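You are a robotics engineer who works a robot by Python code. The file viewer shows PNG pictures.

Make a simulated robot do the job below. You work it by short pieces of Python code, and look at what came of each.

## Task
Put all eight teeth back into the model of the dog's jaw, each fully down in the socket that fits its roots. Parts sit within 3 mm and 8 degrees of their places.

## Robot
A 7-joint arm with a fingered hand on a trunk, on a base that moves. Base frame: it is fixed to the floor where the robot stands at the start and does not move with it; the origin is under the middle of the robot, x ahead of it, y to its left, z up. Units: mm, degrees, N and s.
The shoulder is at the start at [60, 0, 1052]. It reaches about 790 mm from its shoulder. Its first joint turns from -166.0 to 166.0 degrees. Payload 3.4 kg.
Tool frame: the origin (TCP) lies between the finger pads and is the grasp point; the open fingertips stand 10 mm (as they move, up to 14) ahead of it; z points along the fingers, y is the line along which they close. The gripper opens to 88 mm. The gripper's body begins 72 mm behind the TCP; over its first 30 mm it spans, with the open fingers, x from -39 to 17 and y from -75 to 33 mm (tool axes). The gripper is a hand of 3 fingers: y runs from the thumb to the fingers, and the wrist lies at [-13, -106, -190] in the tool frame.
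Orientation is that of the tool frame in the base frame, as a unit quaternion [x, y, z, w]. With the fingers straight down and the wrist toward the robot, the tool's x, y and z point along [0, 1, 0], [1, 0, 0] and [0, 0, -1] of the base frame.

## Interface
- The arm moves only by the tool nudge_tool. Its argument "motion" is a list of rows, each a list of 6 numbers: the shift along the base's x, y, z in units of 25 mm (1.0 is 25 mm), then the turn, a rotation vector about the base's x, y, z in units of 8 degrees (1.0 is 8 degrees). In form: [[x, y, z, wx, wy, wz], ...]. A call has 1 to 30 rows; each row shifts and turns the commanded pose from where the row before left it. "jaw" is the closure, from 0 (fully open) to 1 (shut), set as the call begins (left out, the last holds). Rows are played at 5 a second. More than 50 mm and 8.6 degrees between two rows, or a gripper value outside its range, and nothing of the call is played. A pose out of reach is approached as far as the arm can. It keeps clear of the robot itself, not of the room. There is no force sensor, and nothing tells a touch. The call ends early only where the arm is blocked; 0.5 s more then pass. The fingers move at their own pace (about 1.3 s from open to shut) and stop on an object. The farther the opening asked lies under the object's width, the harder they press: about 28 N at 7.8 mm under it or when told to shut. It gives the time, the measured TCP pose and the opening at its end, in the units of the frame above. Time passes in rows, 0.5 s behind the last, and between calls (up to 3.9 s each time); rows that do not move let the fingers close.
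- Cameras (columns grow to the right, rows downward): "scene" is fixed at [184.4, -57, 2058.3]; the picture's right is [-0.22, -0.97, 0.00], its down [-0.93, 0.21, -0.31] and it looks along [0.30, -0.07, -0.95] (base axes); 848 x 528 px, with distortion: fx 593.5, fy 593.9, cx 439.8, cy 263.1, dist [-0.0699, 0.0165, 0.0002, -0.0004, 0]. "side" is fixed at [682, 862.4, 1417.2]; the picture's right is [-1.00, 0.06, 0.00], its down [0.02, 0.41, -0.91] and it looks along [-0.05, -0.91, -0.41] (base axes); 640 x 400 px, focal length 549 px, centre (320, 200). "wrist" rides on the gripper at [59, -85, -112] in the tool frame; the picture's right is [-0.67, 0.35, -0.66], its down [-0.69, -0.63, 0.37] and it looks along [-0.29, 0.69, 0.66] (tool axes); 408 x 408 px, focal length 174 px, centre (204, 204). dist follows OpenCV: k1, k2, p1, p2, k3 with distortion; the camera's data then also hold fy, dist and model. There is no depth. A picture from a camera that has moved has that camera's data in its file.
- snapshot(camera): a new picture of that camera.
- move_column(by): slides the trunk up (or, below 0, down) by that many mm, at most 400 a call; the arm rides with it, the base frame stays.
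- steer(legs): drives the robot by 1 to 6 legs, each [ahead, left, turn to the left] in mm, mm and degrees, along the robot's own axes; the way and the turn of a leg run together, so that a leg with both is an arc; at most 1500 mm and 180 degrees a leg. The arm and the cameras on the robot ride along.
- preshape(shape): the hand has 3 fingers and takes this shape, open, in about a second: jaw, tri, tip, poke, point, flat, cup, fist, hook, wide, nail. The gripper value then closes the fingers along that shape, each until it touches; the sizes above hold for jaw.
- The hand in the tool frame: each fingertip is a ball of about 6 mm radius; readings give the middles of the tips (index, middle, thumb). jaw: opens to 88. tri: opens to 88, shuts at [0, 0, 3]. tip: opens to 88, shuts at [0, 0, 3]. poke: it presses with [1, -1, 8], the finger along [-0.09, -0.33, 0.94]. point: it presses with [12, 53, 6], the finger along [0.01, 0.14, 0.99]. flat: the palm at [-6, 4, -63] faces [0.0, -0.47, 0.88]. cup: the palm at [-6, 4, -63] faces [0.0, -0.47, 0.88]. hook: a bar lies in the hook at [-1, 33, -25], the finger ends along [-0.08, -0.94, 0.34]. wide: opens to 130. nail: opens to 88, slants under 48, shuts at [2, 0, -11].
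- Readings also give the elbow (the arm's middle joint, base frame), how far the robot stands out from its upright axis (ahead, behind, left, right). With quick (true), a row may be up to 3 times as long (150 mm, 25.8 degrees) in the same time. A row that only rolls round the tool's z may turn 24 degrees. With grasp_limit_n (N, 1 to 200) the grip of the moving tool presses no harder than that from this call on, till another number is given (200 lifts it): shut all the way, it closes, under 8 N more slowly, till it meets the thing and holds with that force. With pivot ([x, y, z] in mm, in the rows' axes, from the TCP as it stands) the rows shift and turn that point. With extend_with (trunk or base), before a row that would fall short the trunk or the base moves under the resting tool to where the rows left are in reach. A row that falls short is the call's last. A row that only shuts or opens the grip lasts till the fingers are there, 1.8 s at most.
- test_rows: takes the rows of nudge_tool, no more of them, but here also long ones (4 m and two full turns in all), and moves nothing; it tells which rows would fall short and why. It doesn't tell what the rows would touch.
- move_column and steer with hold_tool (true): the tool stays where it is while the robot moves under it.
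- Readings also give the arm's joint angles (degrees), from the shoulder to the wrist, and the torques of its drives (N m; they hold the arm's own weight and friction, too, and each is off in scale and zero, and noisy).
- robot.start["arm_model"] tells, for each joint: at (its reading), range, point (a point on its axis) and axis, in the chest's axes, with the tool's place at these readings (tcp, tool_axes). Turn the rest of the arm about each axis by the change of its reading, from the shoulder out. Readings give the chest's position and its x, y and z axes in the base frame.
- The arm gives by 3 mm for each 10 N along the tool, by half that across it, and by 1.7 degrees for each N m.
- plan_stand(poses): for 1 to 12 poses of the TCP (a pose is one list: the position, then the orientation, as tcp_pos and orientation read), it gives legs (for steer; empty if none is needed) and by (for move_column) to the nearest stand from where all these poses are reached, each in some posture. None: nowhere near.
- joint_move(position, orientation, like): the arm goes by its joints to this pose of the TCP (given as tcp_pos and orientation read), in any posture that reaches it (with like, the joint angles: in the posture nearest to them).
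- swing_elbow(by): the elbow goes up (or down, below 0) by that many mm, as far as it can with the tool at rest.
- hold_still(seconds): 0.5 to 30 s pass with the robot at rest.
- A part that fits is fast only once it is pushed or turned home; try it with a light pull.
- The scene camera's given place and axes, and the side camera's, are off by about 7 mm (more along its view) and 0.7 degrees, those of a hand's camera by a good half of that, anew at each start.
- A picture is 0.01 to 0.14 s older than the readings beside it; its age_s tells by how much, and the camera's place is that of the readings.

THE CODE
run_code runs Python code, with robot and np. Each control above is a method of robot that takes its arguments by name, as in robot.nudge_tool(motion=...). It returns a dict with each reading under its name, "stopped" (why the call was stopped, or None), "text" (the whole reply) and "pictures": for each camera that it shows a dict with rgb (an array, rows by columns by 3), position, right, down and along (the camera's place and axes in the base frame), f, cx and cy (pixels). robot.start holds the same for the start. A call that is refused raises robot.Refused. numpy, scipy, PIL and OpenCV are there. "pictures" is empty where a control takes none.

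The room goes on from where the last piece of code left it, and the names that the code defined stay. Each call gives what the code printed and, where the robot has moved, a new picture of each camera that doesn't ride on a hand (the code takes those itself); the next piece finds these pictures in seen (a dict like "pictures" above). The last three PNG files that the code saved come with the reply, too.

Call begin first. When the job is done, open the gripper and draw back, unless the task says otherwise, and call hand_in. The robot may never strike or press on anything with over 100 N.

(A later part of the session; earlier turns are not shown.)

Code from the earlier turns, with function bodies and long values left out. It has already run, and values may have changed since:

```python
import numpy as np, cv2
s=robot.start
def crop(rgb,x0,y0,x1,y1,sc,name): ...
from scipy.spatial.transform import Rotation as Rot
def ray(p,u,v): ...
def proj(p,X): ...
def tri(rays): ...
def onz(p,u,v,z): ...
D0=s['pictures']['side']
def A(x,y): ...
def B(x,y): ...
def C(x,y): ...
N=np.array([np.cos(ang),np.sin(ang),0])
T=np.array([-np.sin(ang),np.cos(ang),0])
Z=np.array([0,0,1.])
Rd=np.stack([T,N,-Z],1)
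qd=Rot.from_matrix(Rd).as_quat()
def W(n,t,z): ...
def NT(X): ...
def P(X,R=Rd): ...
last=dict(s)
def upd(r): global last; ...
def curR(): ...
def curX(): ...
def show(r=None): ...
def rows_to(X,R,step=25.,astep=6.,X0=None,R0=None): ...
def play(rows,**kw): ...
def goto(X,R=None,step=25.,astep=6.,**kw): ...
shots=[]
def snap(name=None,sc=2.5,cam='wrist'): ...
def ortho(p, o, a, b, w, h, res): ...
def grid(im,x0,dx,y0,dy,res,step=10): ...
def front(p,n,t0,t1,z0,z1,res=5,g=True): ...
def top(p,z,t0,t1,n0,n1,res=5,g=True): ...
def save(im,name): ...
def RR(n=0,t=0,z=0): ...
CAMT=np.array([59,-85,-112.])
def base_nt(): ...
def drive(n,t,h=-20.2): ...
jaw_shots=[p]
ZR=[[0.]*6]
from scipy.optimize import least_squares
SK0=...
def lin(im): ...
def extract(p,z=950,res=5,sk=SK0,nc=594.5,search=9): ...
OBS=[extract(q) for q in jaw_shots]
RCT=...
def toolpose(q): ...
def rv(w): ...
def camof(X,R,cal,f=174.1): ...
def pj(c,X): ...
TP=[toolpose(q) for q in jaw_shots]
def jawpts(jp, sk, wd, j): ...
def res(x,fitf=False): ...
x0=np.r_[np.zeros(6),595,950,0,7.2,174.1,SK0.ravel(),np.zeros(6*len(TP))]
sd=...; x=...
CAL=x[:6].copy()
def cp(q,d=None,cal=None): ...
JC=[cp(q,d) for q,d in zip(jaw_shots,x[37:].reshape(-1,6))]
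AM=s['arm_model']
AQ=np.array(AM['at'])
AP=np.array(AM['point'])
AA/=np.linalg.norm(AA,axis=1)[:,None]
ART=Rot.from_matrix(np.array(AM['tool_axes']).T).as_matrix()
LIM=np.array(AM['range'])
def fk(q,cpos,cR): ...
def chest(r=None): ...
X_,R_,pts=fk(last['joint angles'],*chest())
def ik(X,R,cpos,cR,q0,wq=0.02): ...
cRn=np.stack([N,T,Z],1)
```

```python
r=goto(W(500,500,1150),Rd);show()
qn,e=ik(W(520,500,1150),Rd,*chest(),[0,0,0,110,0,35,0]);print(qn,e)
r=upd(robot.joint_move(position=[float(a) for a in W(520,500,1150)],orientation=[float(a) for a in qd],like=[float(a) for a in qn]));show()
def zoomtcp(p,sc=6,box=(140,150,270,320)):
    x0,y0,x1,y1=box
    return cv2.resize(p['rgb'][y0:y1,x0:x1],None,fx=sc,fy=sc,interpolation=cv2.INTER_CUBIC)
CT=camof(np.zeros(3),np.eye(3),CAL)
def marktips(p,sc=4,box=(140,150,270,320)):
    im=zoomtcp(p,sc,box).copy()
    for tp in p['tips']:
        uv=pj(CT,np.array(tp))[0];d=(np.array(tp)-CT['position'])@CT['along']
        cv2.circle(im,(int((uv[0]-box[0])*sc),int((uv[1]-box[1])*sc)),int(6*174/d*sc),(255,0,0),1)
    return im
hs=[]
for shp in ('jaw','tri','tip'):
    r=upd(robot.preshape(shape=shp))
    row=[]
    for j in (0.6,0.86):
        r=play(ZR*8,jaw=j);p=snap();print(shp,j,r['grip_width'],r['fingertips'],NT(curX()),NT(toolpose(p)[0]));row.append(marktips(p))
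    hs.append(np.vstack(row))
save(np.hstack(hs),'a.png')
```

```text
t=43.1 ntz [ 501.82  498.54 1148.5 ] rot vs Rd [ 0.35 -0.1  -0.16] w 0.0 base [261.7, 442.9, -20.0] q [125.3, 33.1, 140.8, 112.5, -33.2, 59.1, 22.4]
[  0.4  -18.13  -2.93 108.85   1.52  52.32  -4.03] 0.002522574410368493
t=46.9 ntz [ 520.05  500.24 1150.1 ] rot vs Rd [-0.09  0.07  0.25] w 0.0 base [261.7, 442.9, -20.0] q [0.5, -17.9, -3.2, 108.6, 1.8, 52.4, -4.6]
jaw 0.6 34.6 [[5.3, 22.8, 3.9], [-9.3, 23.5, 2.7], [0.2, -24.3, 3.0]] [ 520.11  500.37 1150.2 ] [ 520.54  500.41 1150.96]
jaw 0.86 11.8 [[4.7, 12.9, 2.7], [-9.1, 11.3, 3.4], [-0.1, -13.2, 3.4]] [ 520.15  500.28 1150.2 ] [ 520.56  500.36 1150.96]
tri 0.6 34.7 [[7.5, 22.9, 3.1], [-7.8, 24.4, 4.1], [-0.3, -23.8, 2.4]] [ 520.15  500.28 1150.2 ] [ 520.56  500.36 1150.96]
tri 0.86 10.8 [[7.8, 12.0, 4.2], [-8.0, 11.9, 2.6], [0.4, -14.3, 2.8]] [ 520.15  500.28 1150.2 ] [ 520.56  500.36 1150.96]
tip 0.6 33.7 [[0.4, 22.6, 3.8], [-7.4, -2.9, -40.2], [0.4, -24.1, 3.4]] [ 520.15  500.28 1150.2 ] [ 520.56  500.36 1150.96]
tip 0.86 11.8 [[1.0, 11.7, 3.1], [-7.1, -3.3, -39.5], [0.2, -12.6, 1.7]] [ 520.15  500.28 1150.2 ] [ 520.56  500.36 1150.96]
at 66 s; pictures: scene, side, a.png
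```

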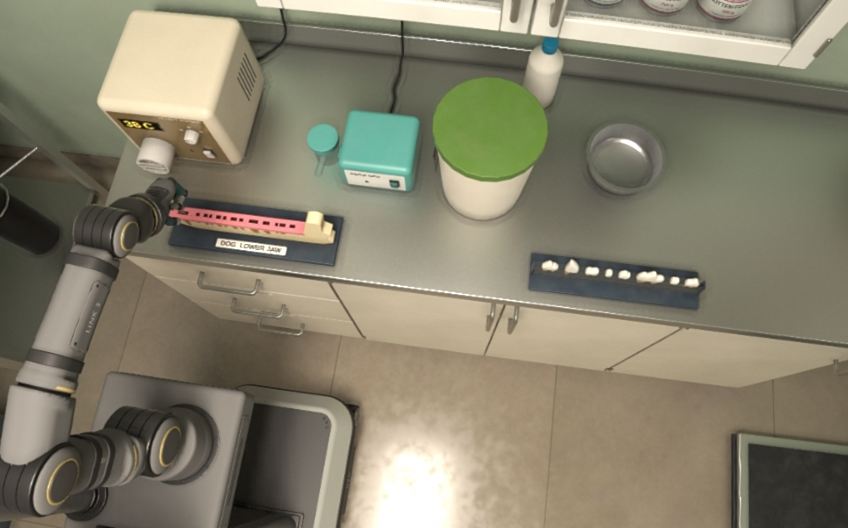

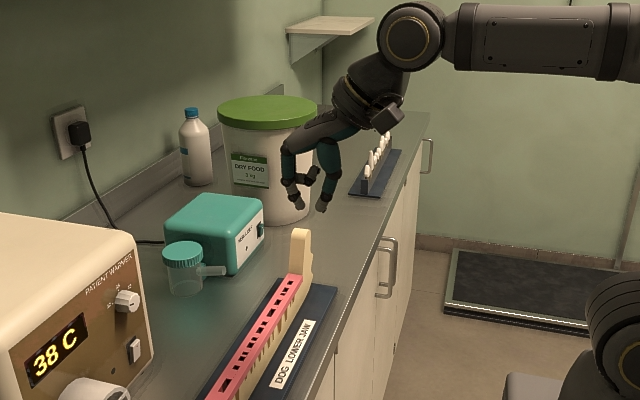

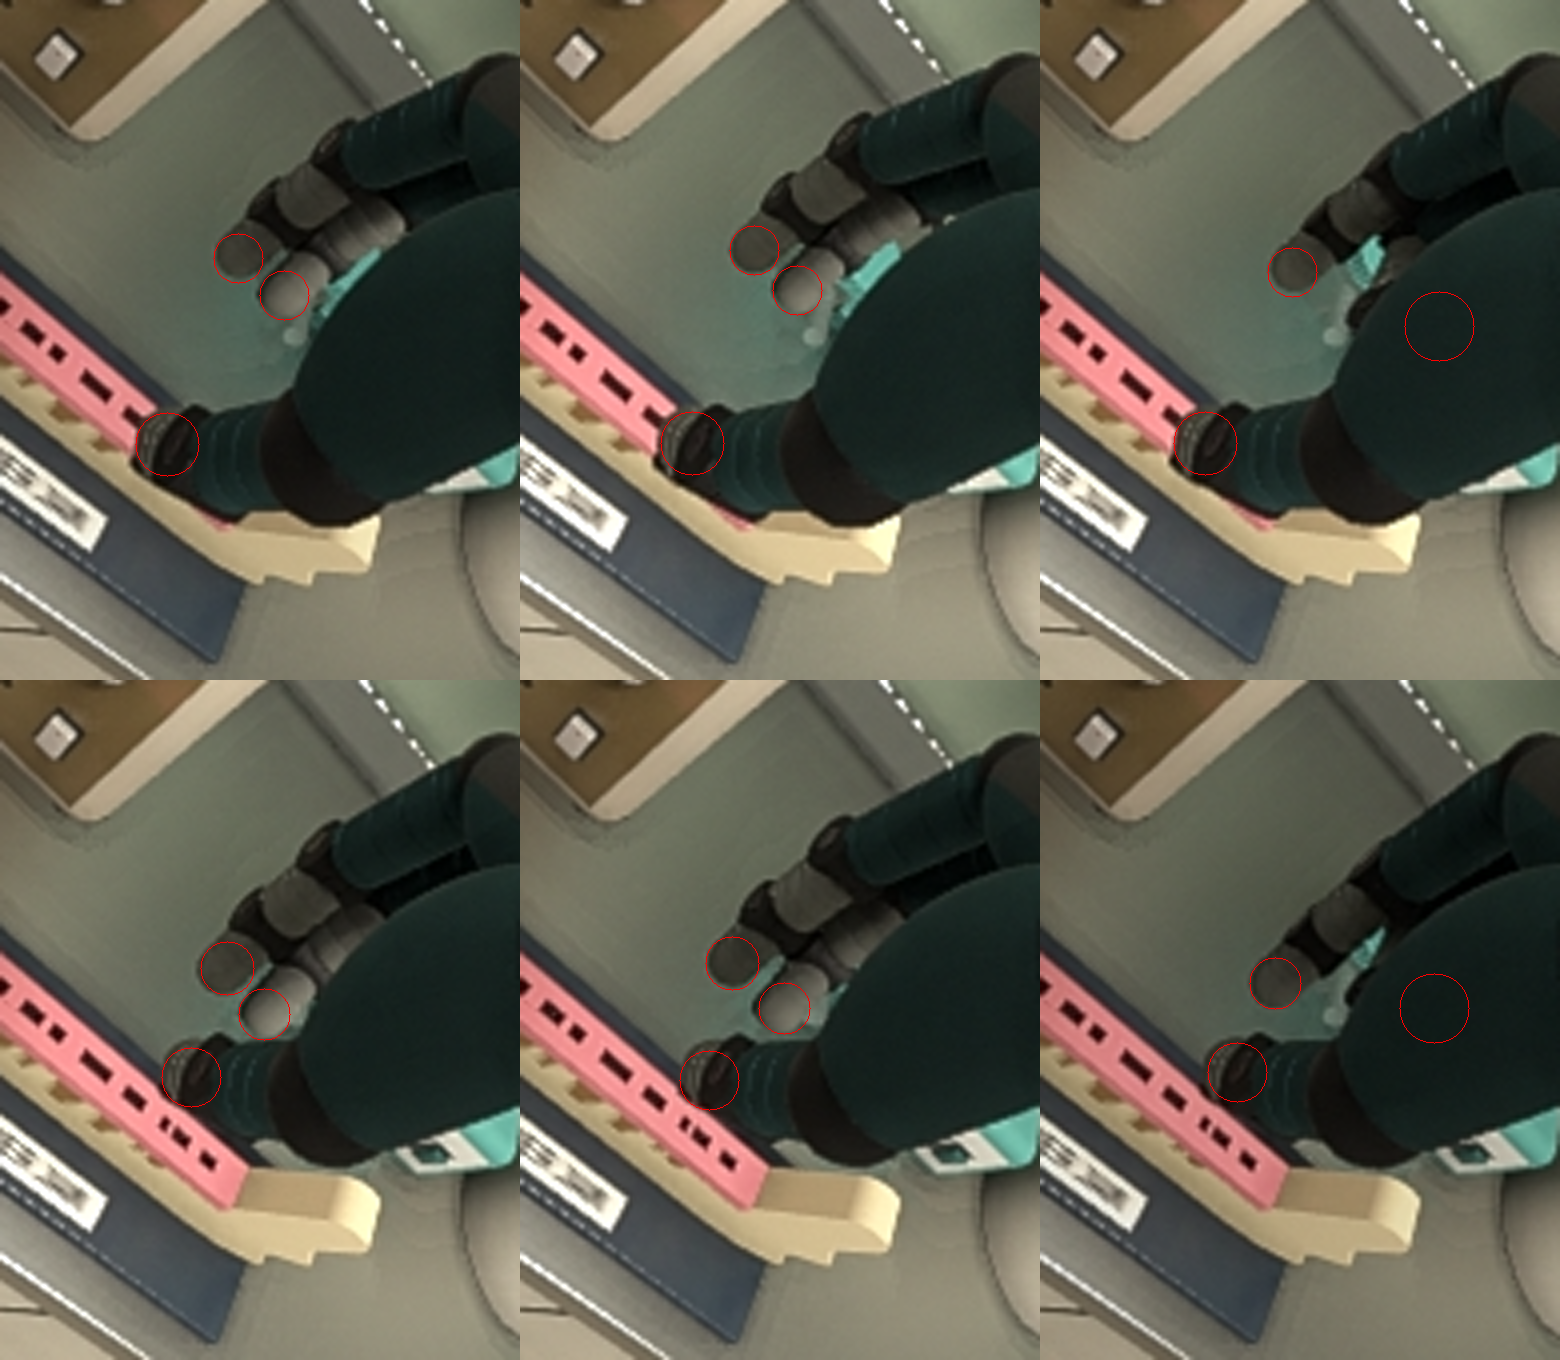

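```python
CX=W(520,500,1150);CR=Rd.copy();LOG=[]
def jm(X,R,like=None):
    global CX,CR
    if like is None:like=[0,0,0,110,0,35,0]
    qn,e=ik(X,R,*chest(),like)
    r=upd(robot.joint_move(position=[float(a) for a in X],orientation=[float(a) for a in Rot.from_matrix(R).as_quat()],like=[float(a) for a in qn]))
    CX=np.array(X,float);CR=R.copy();return r
def mv(X,R=None,step=25.,astep=6.,wait=2,quiet=False,**kw):
    global CX,CR
    R=CR if R is None else R
    r=play(rows_to(X,R,step,astep,CX,CR)+ZR*wait,**kw)
    CX=np.array(X,float);CR=R.copy()
    e=NT(curX()-CX);ew=NT(Rot.from_matrix(curR()@CR.T).as_rotvec(degrees=True));LOG.append(np.r_[e,ew])
    if not quiet or np.abs(e).max()>3:print('cmd',NT(CX),'err',e,ew,'w',r['grip_width'],'q',np.round(r['joint angles']).astype(int),'cz',r['chest position'][2])
    return r
_snap=snap
def snap(name=None,sc=2.5,cam='wrist'):
    p=_snap(name,sc,cam);p['CX']=CX.copy();p['CR']=CR.copy();p['chest']=chest();return p
r=upd(robot.move_column(by=-60));show()
drive(90,-290);show()
jm(W(560,-200,1080),Rd);show()
rack_shots=[]
views=[((586,-200,1010),(0,0,0)),((586,-280,1010),(0,0,0)),((586,-360,1010),(0,0,0)),((586,-440,1010),(0,0,0)),((600,-440,1005),(-35,0,35)),((600,-370,1005),(-35,0,35)),((600,-300,1005),(-35,0,35)),((600,-230,1005),(-35,0,35)),((600,-160,1005),(-35,0,35))]
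for X,a in views:
    r=mv(W(*X),RR(*a),wait=3)
    if r.get('stopped'):break
    rack_shots.append(snap())
RC=[cp(q) for q in rack_shots]
save(np.vstack([front(q,588,-480,-120,895,990,4) for q in RC[4:7]]),'a.png')
save(np.vstack([front(q,588,-480,-120,895,990,4) for q in RC[7:]]),'b.png')
```

```text
t=67.0 ntz [ 519.9   499.22 1090.6 ] rot vs Rd [-0.16 -0.03  0.25] w 11.8 base [261.7, 442.9, -20.0] q [0.4, -17.9, -3.2, 108.6, 1.7, 52.4, -4.6]
base (array([  89.62, -280.93]), -20.0)
t=71.2 ntz [ 517.19 -286.65 1089.5 ] rot vs Rd [-0.03  0.16  0.41] w 11.8 base [-12.9, -294.6, -20.0] q [0.4, -17.8, -3.2, 108.8, 1.7, 52.2, -4.6]
t=72.9 ntz [ 561.25 -200.21 1081.3 ] rot vs Rd [-0.16 -0.03 -0.  ] w 11.8 base [-12.9, -294.4, -20.0] q [-1.9, -7.0, 9.5, 100.4, -7.9, 50.6, 15.0]
cmd [ 586. -200. 1010.] err [ 0.81 -1.89 -1.1 ] [-0.16 -0.03 -0.  ] w 11.8 q [ -2   0  10 107 -11  38  18] cz 992.0
cmd [ 586. -280. 1010.] err [-1.36 -0.58 -0.5 ] [-0.16 -0.03 -0.  ] w 11.8 q [  4  -2   2 108   2  37  -3] cz 992.0
cmd [ 586. -360. 1010.] err [ 0.54 -2.78 -0.1 ] [-0.16 -0.03 -0.  ] w 11.8 q [ 10   1  -5 105  15  39 -24] cz 992.0
cmd [ 586. -440. 1010.] err [ 0.44 -1.56  0.7 ] [-0.16 -0.03 -0.  ] w 11.8 q [ 18   7 -10  98  25  44 -41] cz 992.0
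cmd [ 600. -440. 1005.] err [-0.14  0.18  0.2 ] [-0.09  0.15 -0.2 ] w 11.8 q [  19    1   -6  111   39   26 -100] cz 992.0
cmd [ 600. -370. 1005.] err [ 0.11 -0.68  0.5 ] [ 0.06  0.25 -0.13] w 11.8 q [ 14  -4   1 116  22  21 -77] cz 992.0
cmd [ 600. -300. 1005.] err [0.55 0.23 1.1 ] [ 0.06  0.25 -0.13] w 11.8 q [ 14  -6  13 118  -2  19 -45] cz 992.0
cmd [ 600. -230. 1005.] err [ 1.52  1.45 -0.3 ] [-0.06  0.25 -0.22] w 11.8 q [ 15  -4  26 116 -27  22 -13] cz 992.0
cmd [ 600. -160. 1005.] err [-0.58  1.43 -0.8 ] [-0.06  0.25 -0.22] w 11.8 q [ 10   2  34 111 -45  30  10] cz 992.0
at 87 s; pictures: scene, side, a.png, b.png
```

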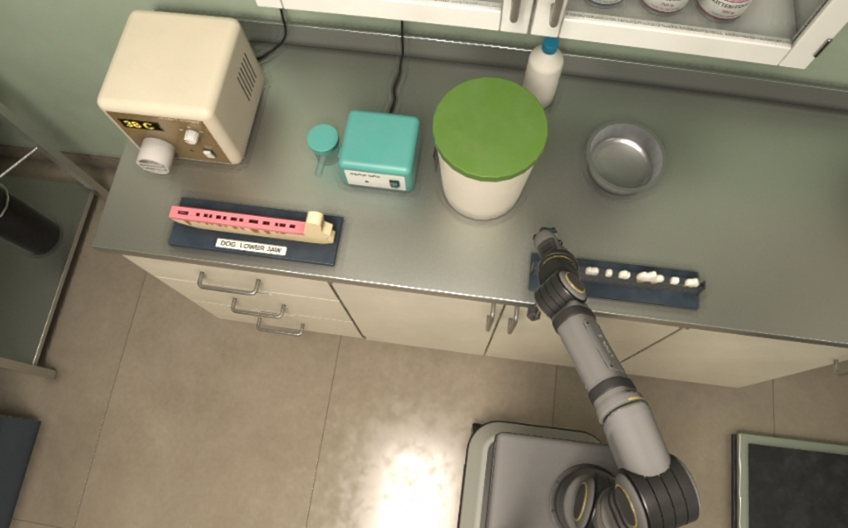

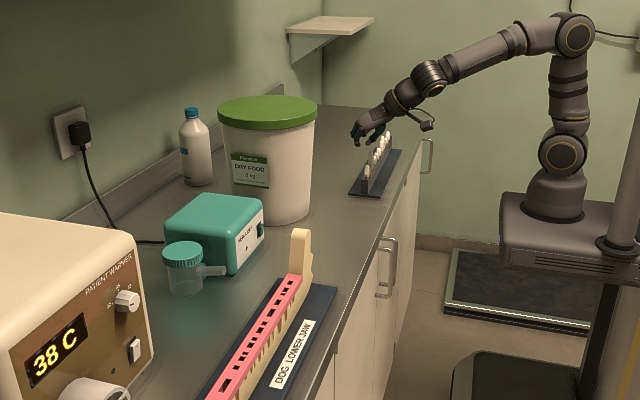

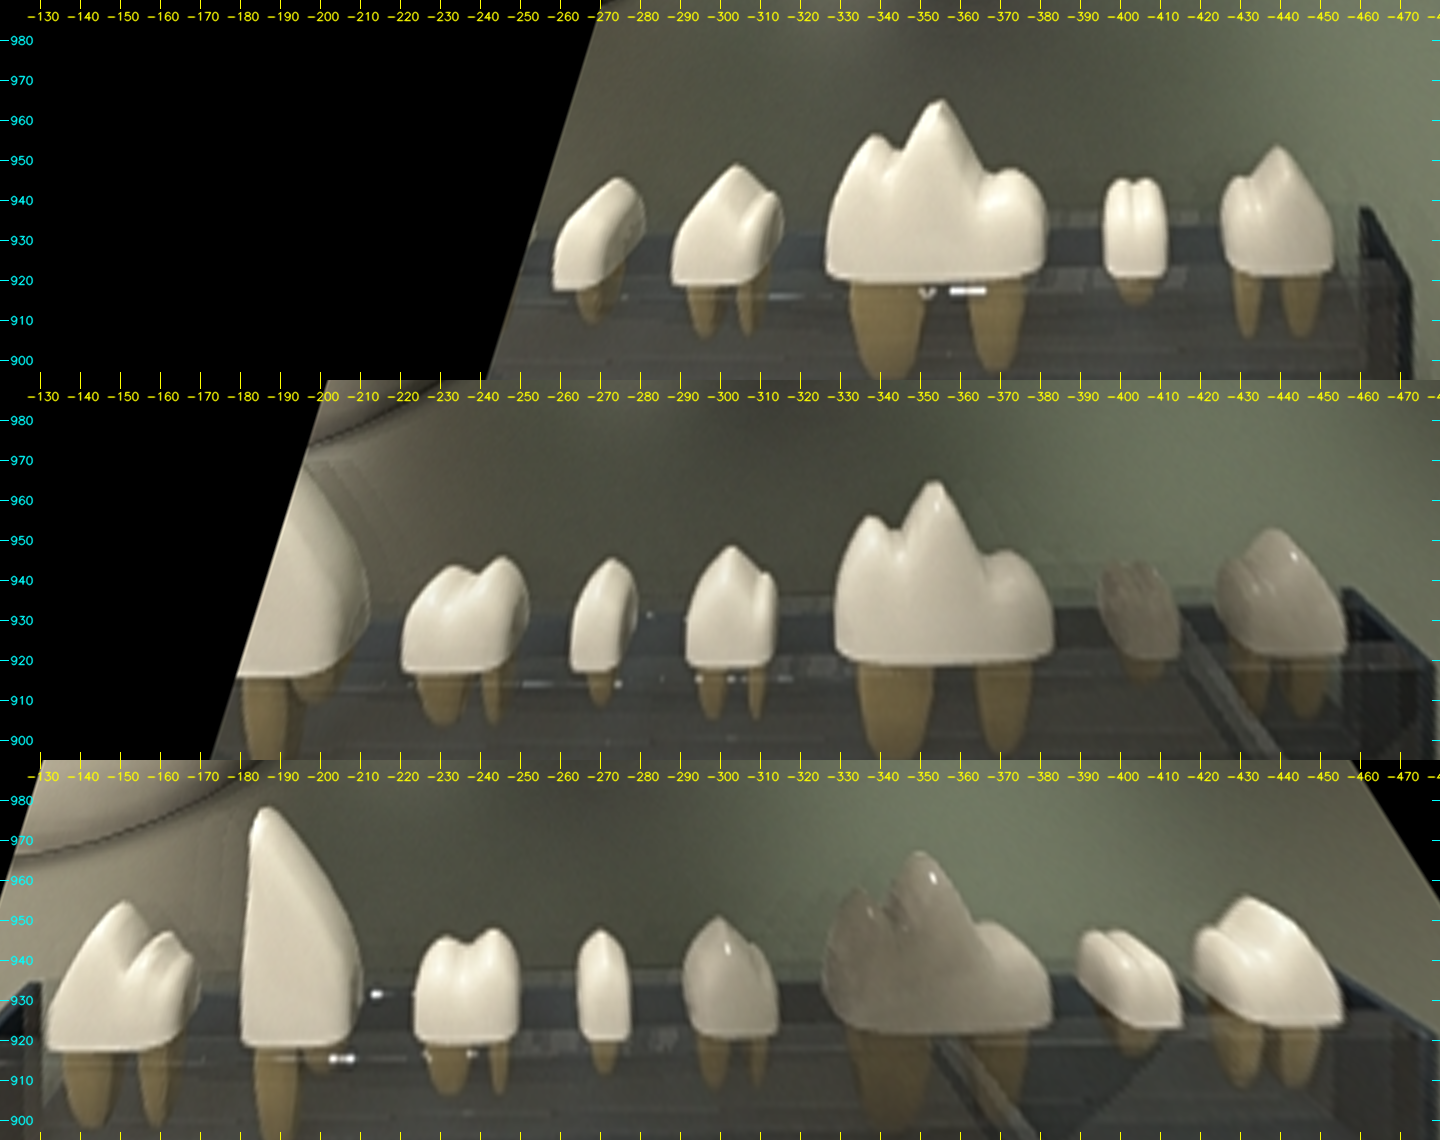

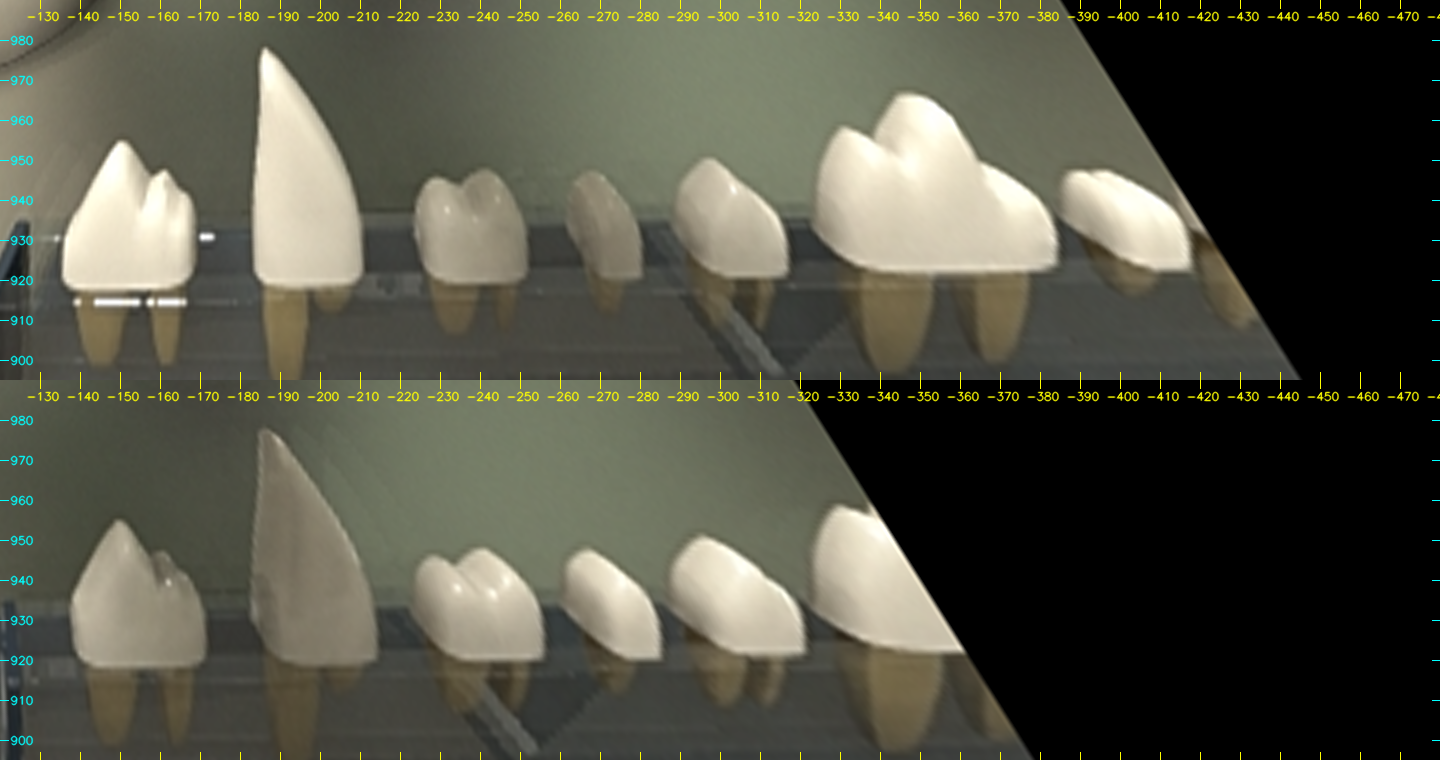

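```python
mv(W(590,-220,1020),RR(0,10,0))
for X,a in [((620,-240,1005),(0,25,0)),((620,-340,1000),(0,25,0)),((620,-440,1000),(0,25,0)),((620,-490,1000),(0,25,0))]:
    r=mv(W(*X),RR(*a),wait=3)
    if r.get('stopped'):break
    rack_shots.append(snap())
RC=[cp(q) for q in rack_shots]
for q in RC[9:]:print(NT(q['position']))
save(np.vstack([top(q,930,-480,-120,560,620,4.4) for q in RC[9:]]),'a.png')
```

```text
cmd [ 590. -220. 1020.] err [2.45 1.32 1.2 ] [ 0.04 -0.1  -0.16] w 11.8 q [18  7 28 94 -9 53 13] cz 992.0
cmd [ 620. -240. 1005.] err [1.32 0.19 0.5 ] [-0.05  0.23 -0.16] w 11.8 q [ 14  28  26  68 -14  75  11] cz 992.3
cmd [ 620. -340. 1000.] err [ 0.91 -0.33 -0.1 ] [ 0.06  0.15 -0.09] w 11.8 q [ 24  29  23  67 -10  74  -3] cz 992.3
cmd [ 620. -440. 1000.] err [ 1.62 -1.62  0.6 ] [ 0.04  0.3  -0.08] w 11.8 q [ 34  38  24  54 -11  79 -14] cz 992.3
cmd [ 620. -490. 1000.] err [ 1.02 -0.96  0.3 ] [ 0.19  0.17 -0.28] w 11.8 q [ 36  44  23  43 -12  84 -20] cz 992.3
[ 594.58 -183.96 1138.91]
[ 594.28 -284.55 1133.29]
[ 595.38 -385.51 1133.92]
[ 594.41 -434.56 1133.71]
at 96 s; pictures: scene, side, a.png
```

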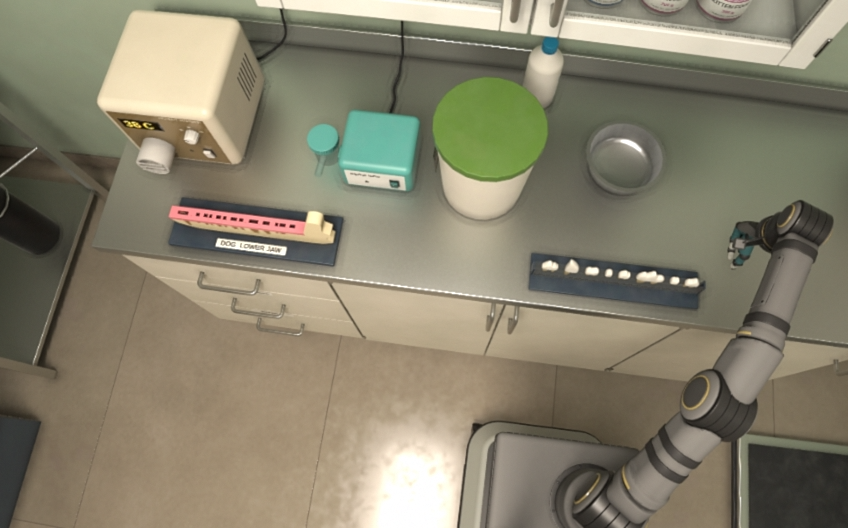

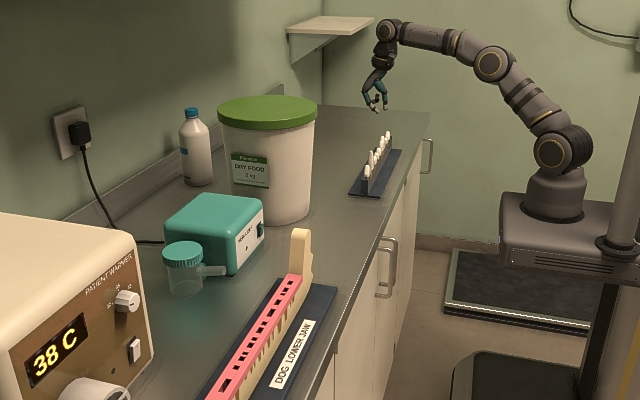

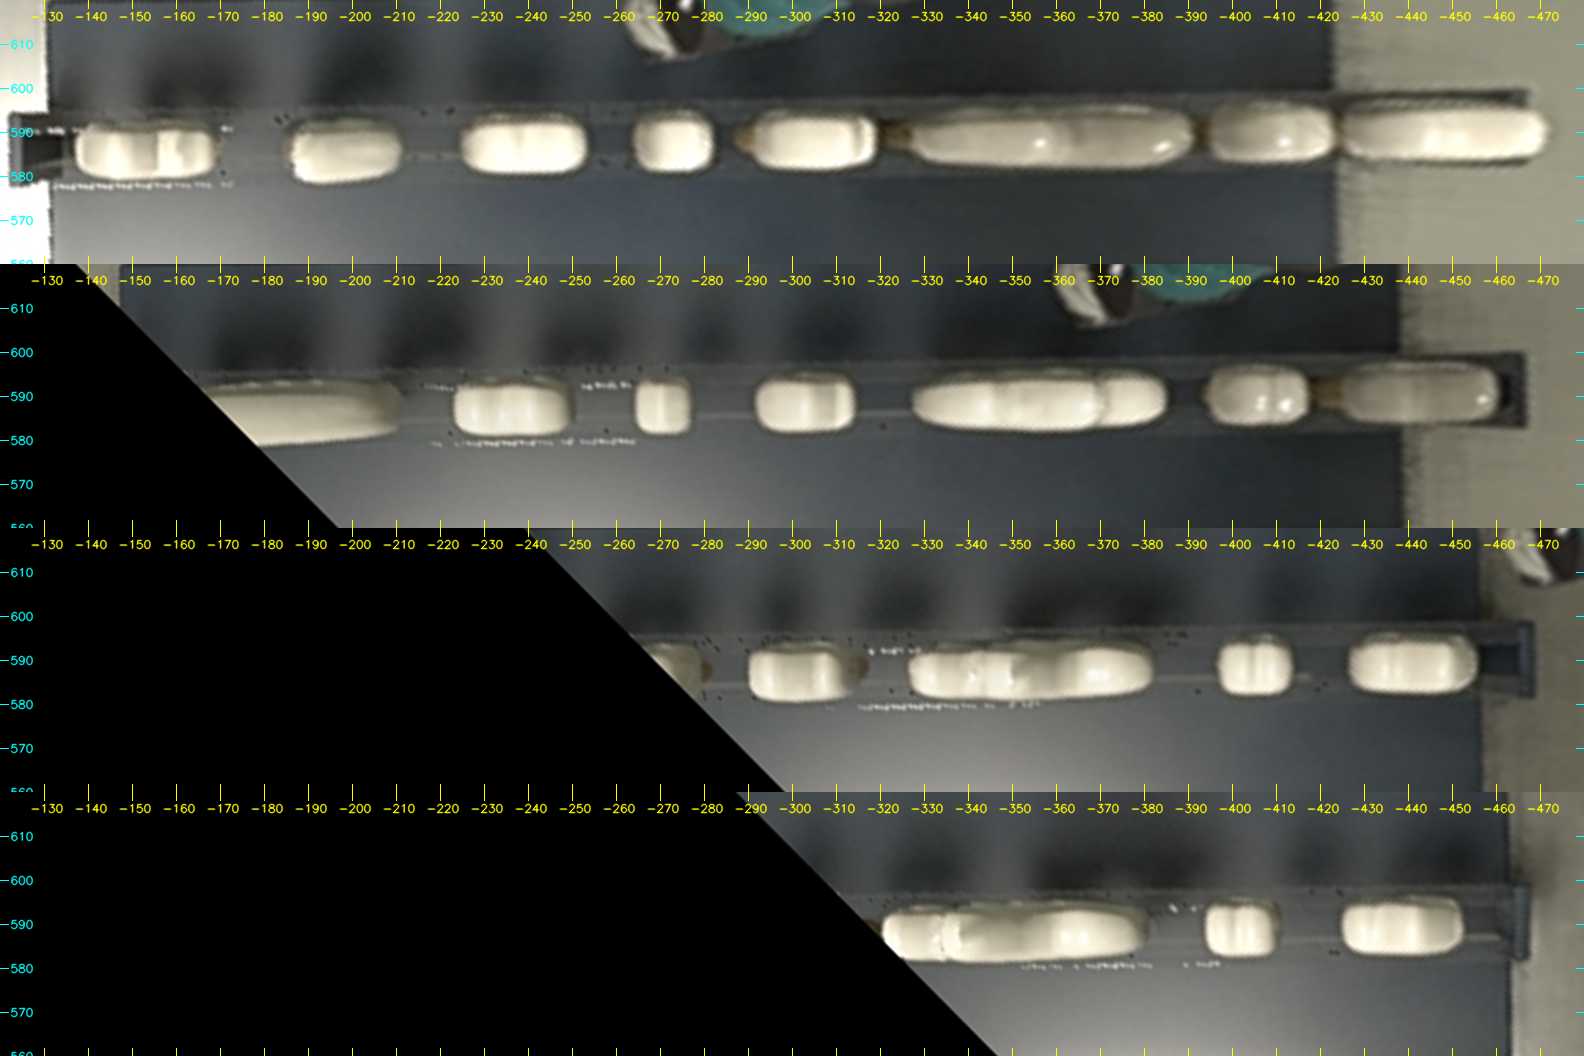

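```python
RT=dict(P4=-152.5,C=-196.5,M2=-237,P1=-270.7,P2=-303,M1=-355,M3=-404,P3=-439.5)
def rackn(t):return 586.2+(t+150)*(-3.1/290)
RZ=928.5;RYAW=0.65
mv(W(586,-400,1030),RR(z=RYAW))
jm(W(rackn(-152.5),-152.5,1030),RR(z=RYAW));show()
upd(robot.preshape(shape='tri'))
t=RT['P4'];n=rackn(t)+0.5
mv(W(n,t,985),jaw=0.6,wait=4);pa=snap()
def toolview(p,x0=-45,x1=45,z0=-30,z1=60,res=7,y=0):
    c=dict(CT);c['rgb']=p['rgb']
    im=ortho(c,np.array([x1,y,z0]),np.array([-1.,0,0]),np.array([0,0,1.]),x1-x0,z1-z0,res)
    return grid(im,x1,-1,z0,1,res)
save(front(cp(pa),rackn(t),-260,-110,890,1000,7),'a.png')
```

```text
cmd [ 586. -400. 1030.] err [ 1.73 -2.2  -0.3 ] [ 0.12 -0.22 -0.24] w 11.8 q [ 52   4  31  99  16  44 -30] cz 992.3
t=100.0 ntz [ 586.22 -153.1  1029.7 ] rot vs Rd [-0.04 -0.25  0.57] w 11.8 base [-12.9, -294.4, -20.0] q [7.1, 1.5, 26.2, 101.0, -17.2, 43.3, 27.4]
cmd [ 586.73 -152.5   985.  ] err [-0.96  0.62  0.6 ] [-0.13 -0.19 -0.08] w 34.5 q [  6   3  26 107 -22  36  32] cz 992.7
at 103 s; pictures: scene, side, a.png
```

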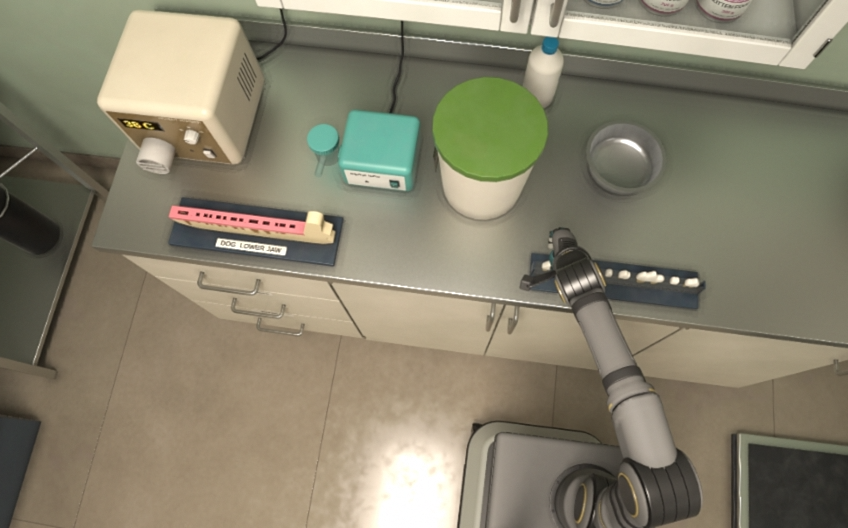

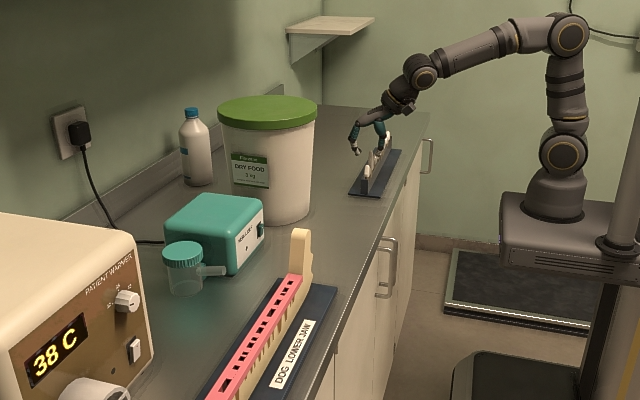

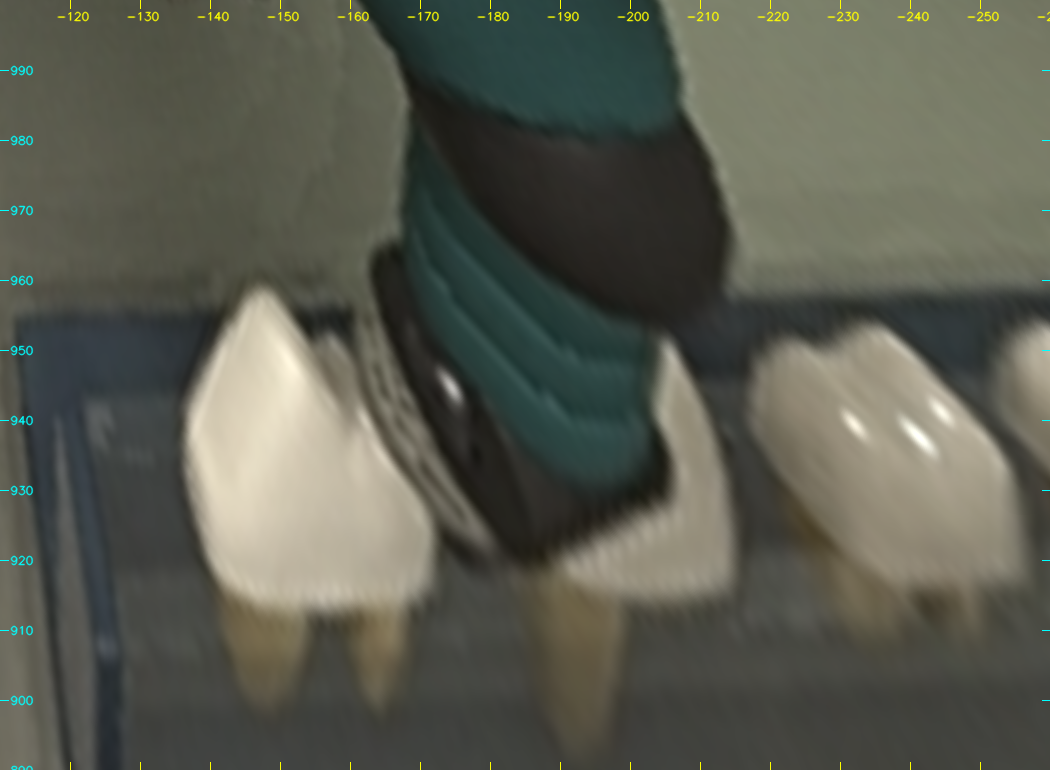

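```python
mv(W(n,t-0.5,941),step=10,wait=3);pa=snap()
r=mv(CX,jaw=1.0,grasp_limit_n=12,wait=8);pb=snap();print(r['fingertips'])
save(np.hstack([toolview(pa),toolview(pb)]),'a.png')
save(np.hstack([marktips(pa,5),marktips(pb,5)]),'b.png')
```

```text
cmd [ 586.73 -153.    941.  ] err [-0.12 -0.27  1.1 ] [-0.13 -0.19 -0.08] w 35.7 q [  5   7  25 112 -29  29  40] cz 992.7
cmd [ 586.73 -153.    941.  ] err [ 0.07 -0.2   1.4 ] [-0.04 -0.25 -0.08] w 7.9 q [  5   7  25 112 -29  29  40] cz 992.7
[[7.9, 8.7, 3.0], [-7.4, 8.2, 2.3], [0.2, -9.6, 2.1]]
at 108 s; pictures: scene, side, a.png, b.png
```

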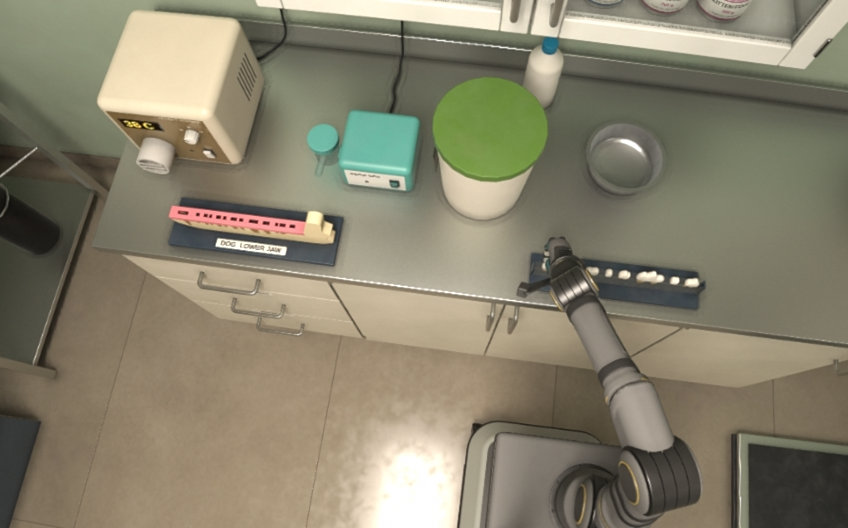

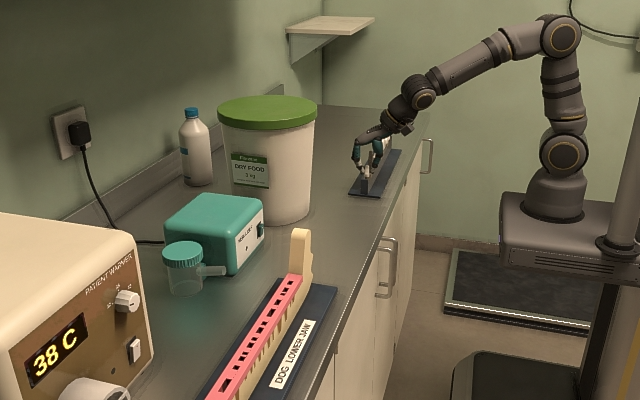

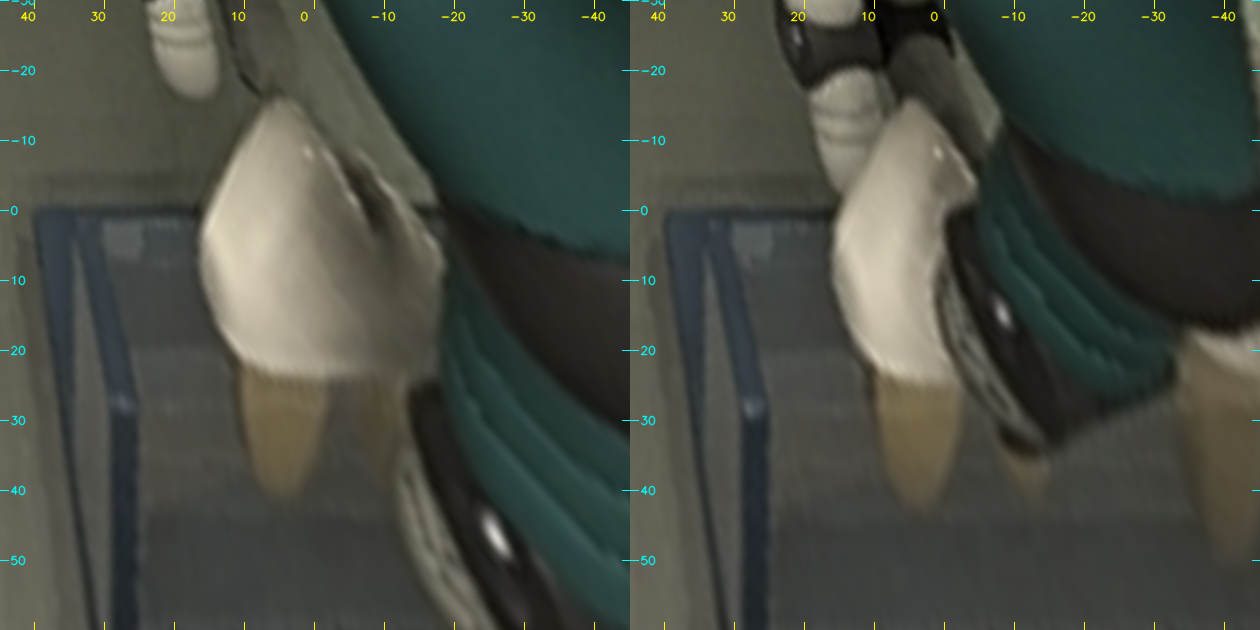

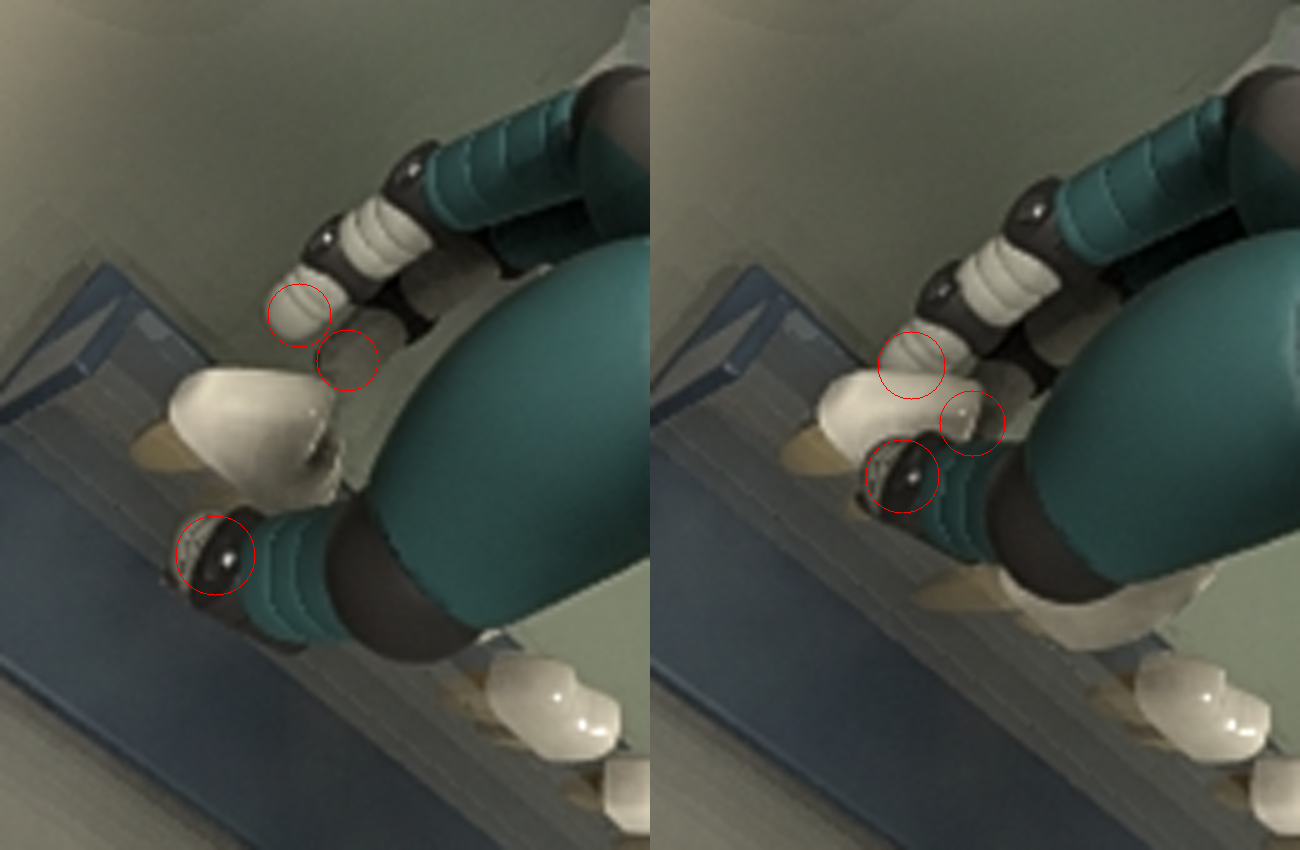

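```python
r=mv(CX+W(0,0,15),step=4,wait=2);pc=snap();print(r['fingertips'])
r=mv(CX+W(0,0,75),step=10,wait=2);pd=snap();print(r['fingertips'])
save(np.hstack([toolview(q,-30,30) for q in (pb,pc,pd)]),'a.png')
```

```text
cmd [ 586.73 -153.    956.  ] err [-0.38 -0.15  0.2 ] [-0.13 -0.19 -0.08] w 7.9 q [  5   6  25 111 -26  31  37] cz 992.7
[[7.9, 8.7, 3.0], [-7.4, 8.2, 2.3], [0.2, -9.6, 2.1]]
cmd [ 586.73 -153.   1031.  ] err [-0.11  0.26 -1.8 ] [-0.13 -0.19 -0.08] w 7.9 q [  6   2  25 101 -17  43  27] cz 992.7
[[7.9, 8.7, 3.0], [-7.4, 8.2, 2.3], [0.2, -9.6, 2.1]]
at 111 s; pictures: scene, side, a.png
```

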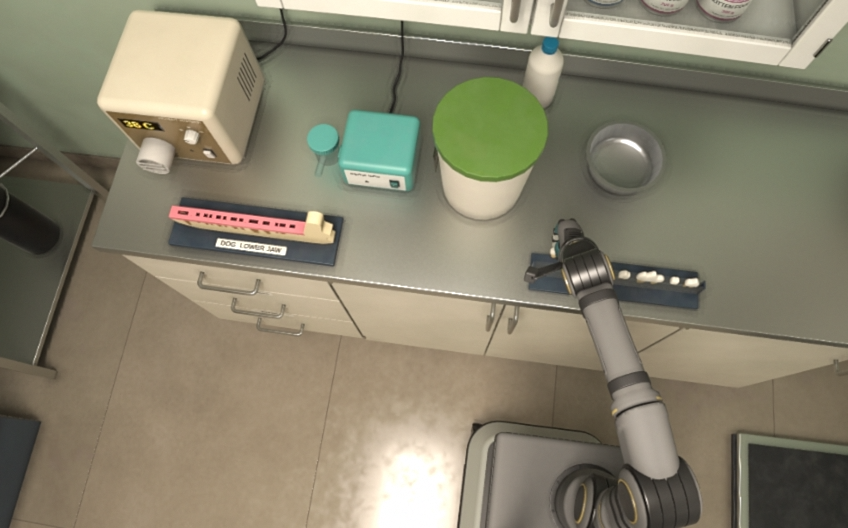

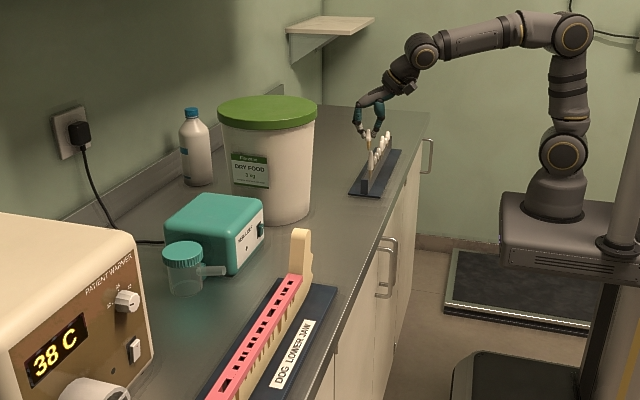

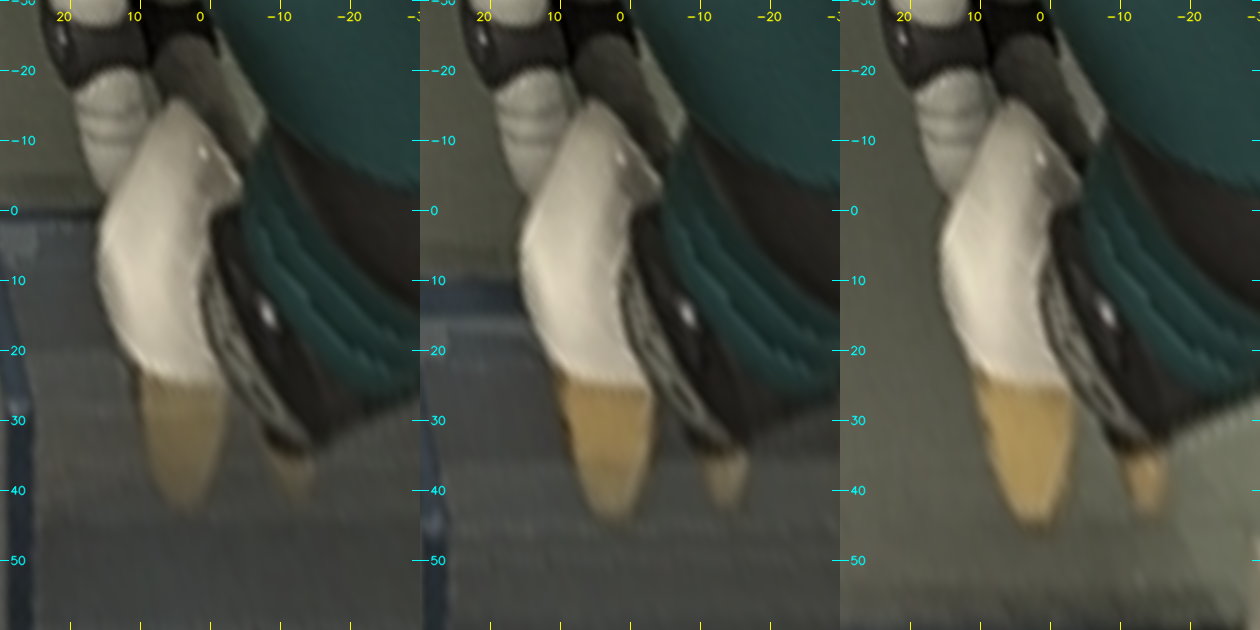

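```python
P4_pick=dict(pa=pa,pb=pb,pd=pd)
mv(W(520,-280,1100),Rd)
drive(90,520);show()
jm(W(520,520,1110),Rd);show()
print(NT(D0['position']),NT(D0['along']))
for X in ((450,730,1230),(430,750,1260),(450,700,1220)):
    print(proj(D0,W(*X)),np.linalg.norm(W(*X)-D0['position']),[np.round(ik(W(*X),RR(z=a),*chest(),last['joint angles'])[0]) for a in (0,60,-60)],[round(ik(W(*X),RR(z=a),*chest(),last['joint angles'])[1],1) for a in (0,60,-60)])
pe=snap();save(np.hstack([toolview(q,-30,30) for q in (pd,pe)]),'a.png')
```

```text
cmd [ 520. -280. 1100.] err [-1.92  0.5   2.5 ] [ 0.09 -0.07  0.25] w 6.6 q [ 11 -18   7 106   6  54  -6] cz 992.8
base (array([ 86.85, 514.32]), -19.6)
t=117.4 ntz [ 516.13  517.87 1101.4 ] rot vs Rd [-0.07 -0.09  0.41] w 6.6 base [259.1, 452.7, -19.6] q [11.4, -17.4, 6.7, 106.3, 5.6, 54.1, -6.0]
t=119.2 ntz [ 519.95  519.92 1109.7 ] rot vs Rd [-0.07 -0.09 -0.16] w 6.6 base [259.1, 452.6, -19.6] q [0.2, -16.2, -1.2, 103.9, 0.2, 55.3, -1.0]
[ 342.27 1044.85 1417.2 ] [ 0.26 -0.87 -0.41]
[[302.3  249.77]] 381.8122459133787 [array([-18.,  -4.,  25.,  68., -23.,  87.,  39.]), array([-13.,  -3.,  10.,  67.,  21.,  85., -32.]), array([ 91., -34.,  93.,  44.,   0., 115.,  68.])] [np.float64(0.0), np.float64(0.0), np.float64(17.5)]
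[[321.77 227.55]] 345.4638677718003 [array([-30.,   2.,  23.,  55., -30.,  97.,  42.]), array([-15.,   0.,  14.,  57.,  18.,  90., -25.]), array([ 84., -33.,  88.,  43.,   0., 115.,  69.])] [np.float64(0.0), np.float64(0.0), np.float64(39.8)]
[[315.18 242.55]] 411.60123469458745 [array([ -8., -11.,  26.,  76., -16.,  83.,  33.]), array([-13.,  -7.,   4.,  73.,  24.,  85., -38.]), array([ 90., -34.,  87.,  47.,   2., 115.,  64.])] [np.float64(0.0), np.float64(0.0), np.float64(1.4)]
at 119 s; pictures: scene, side, a.png
```

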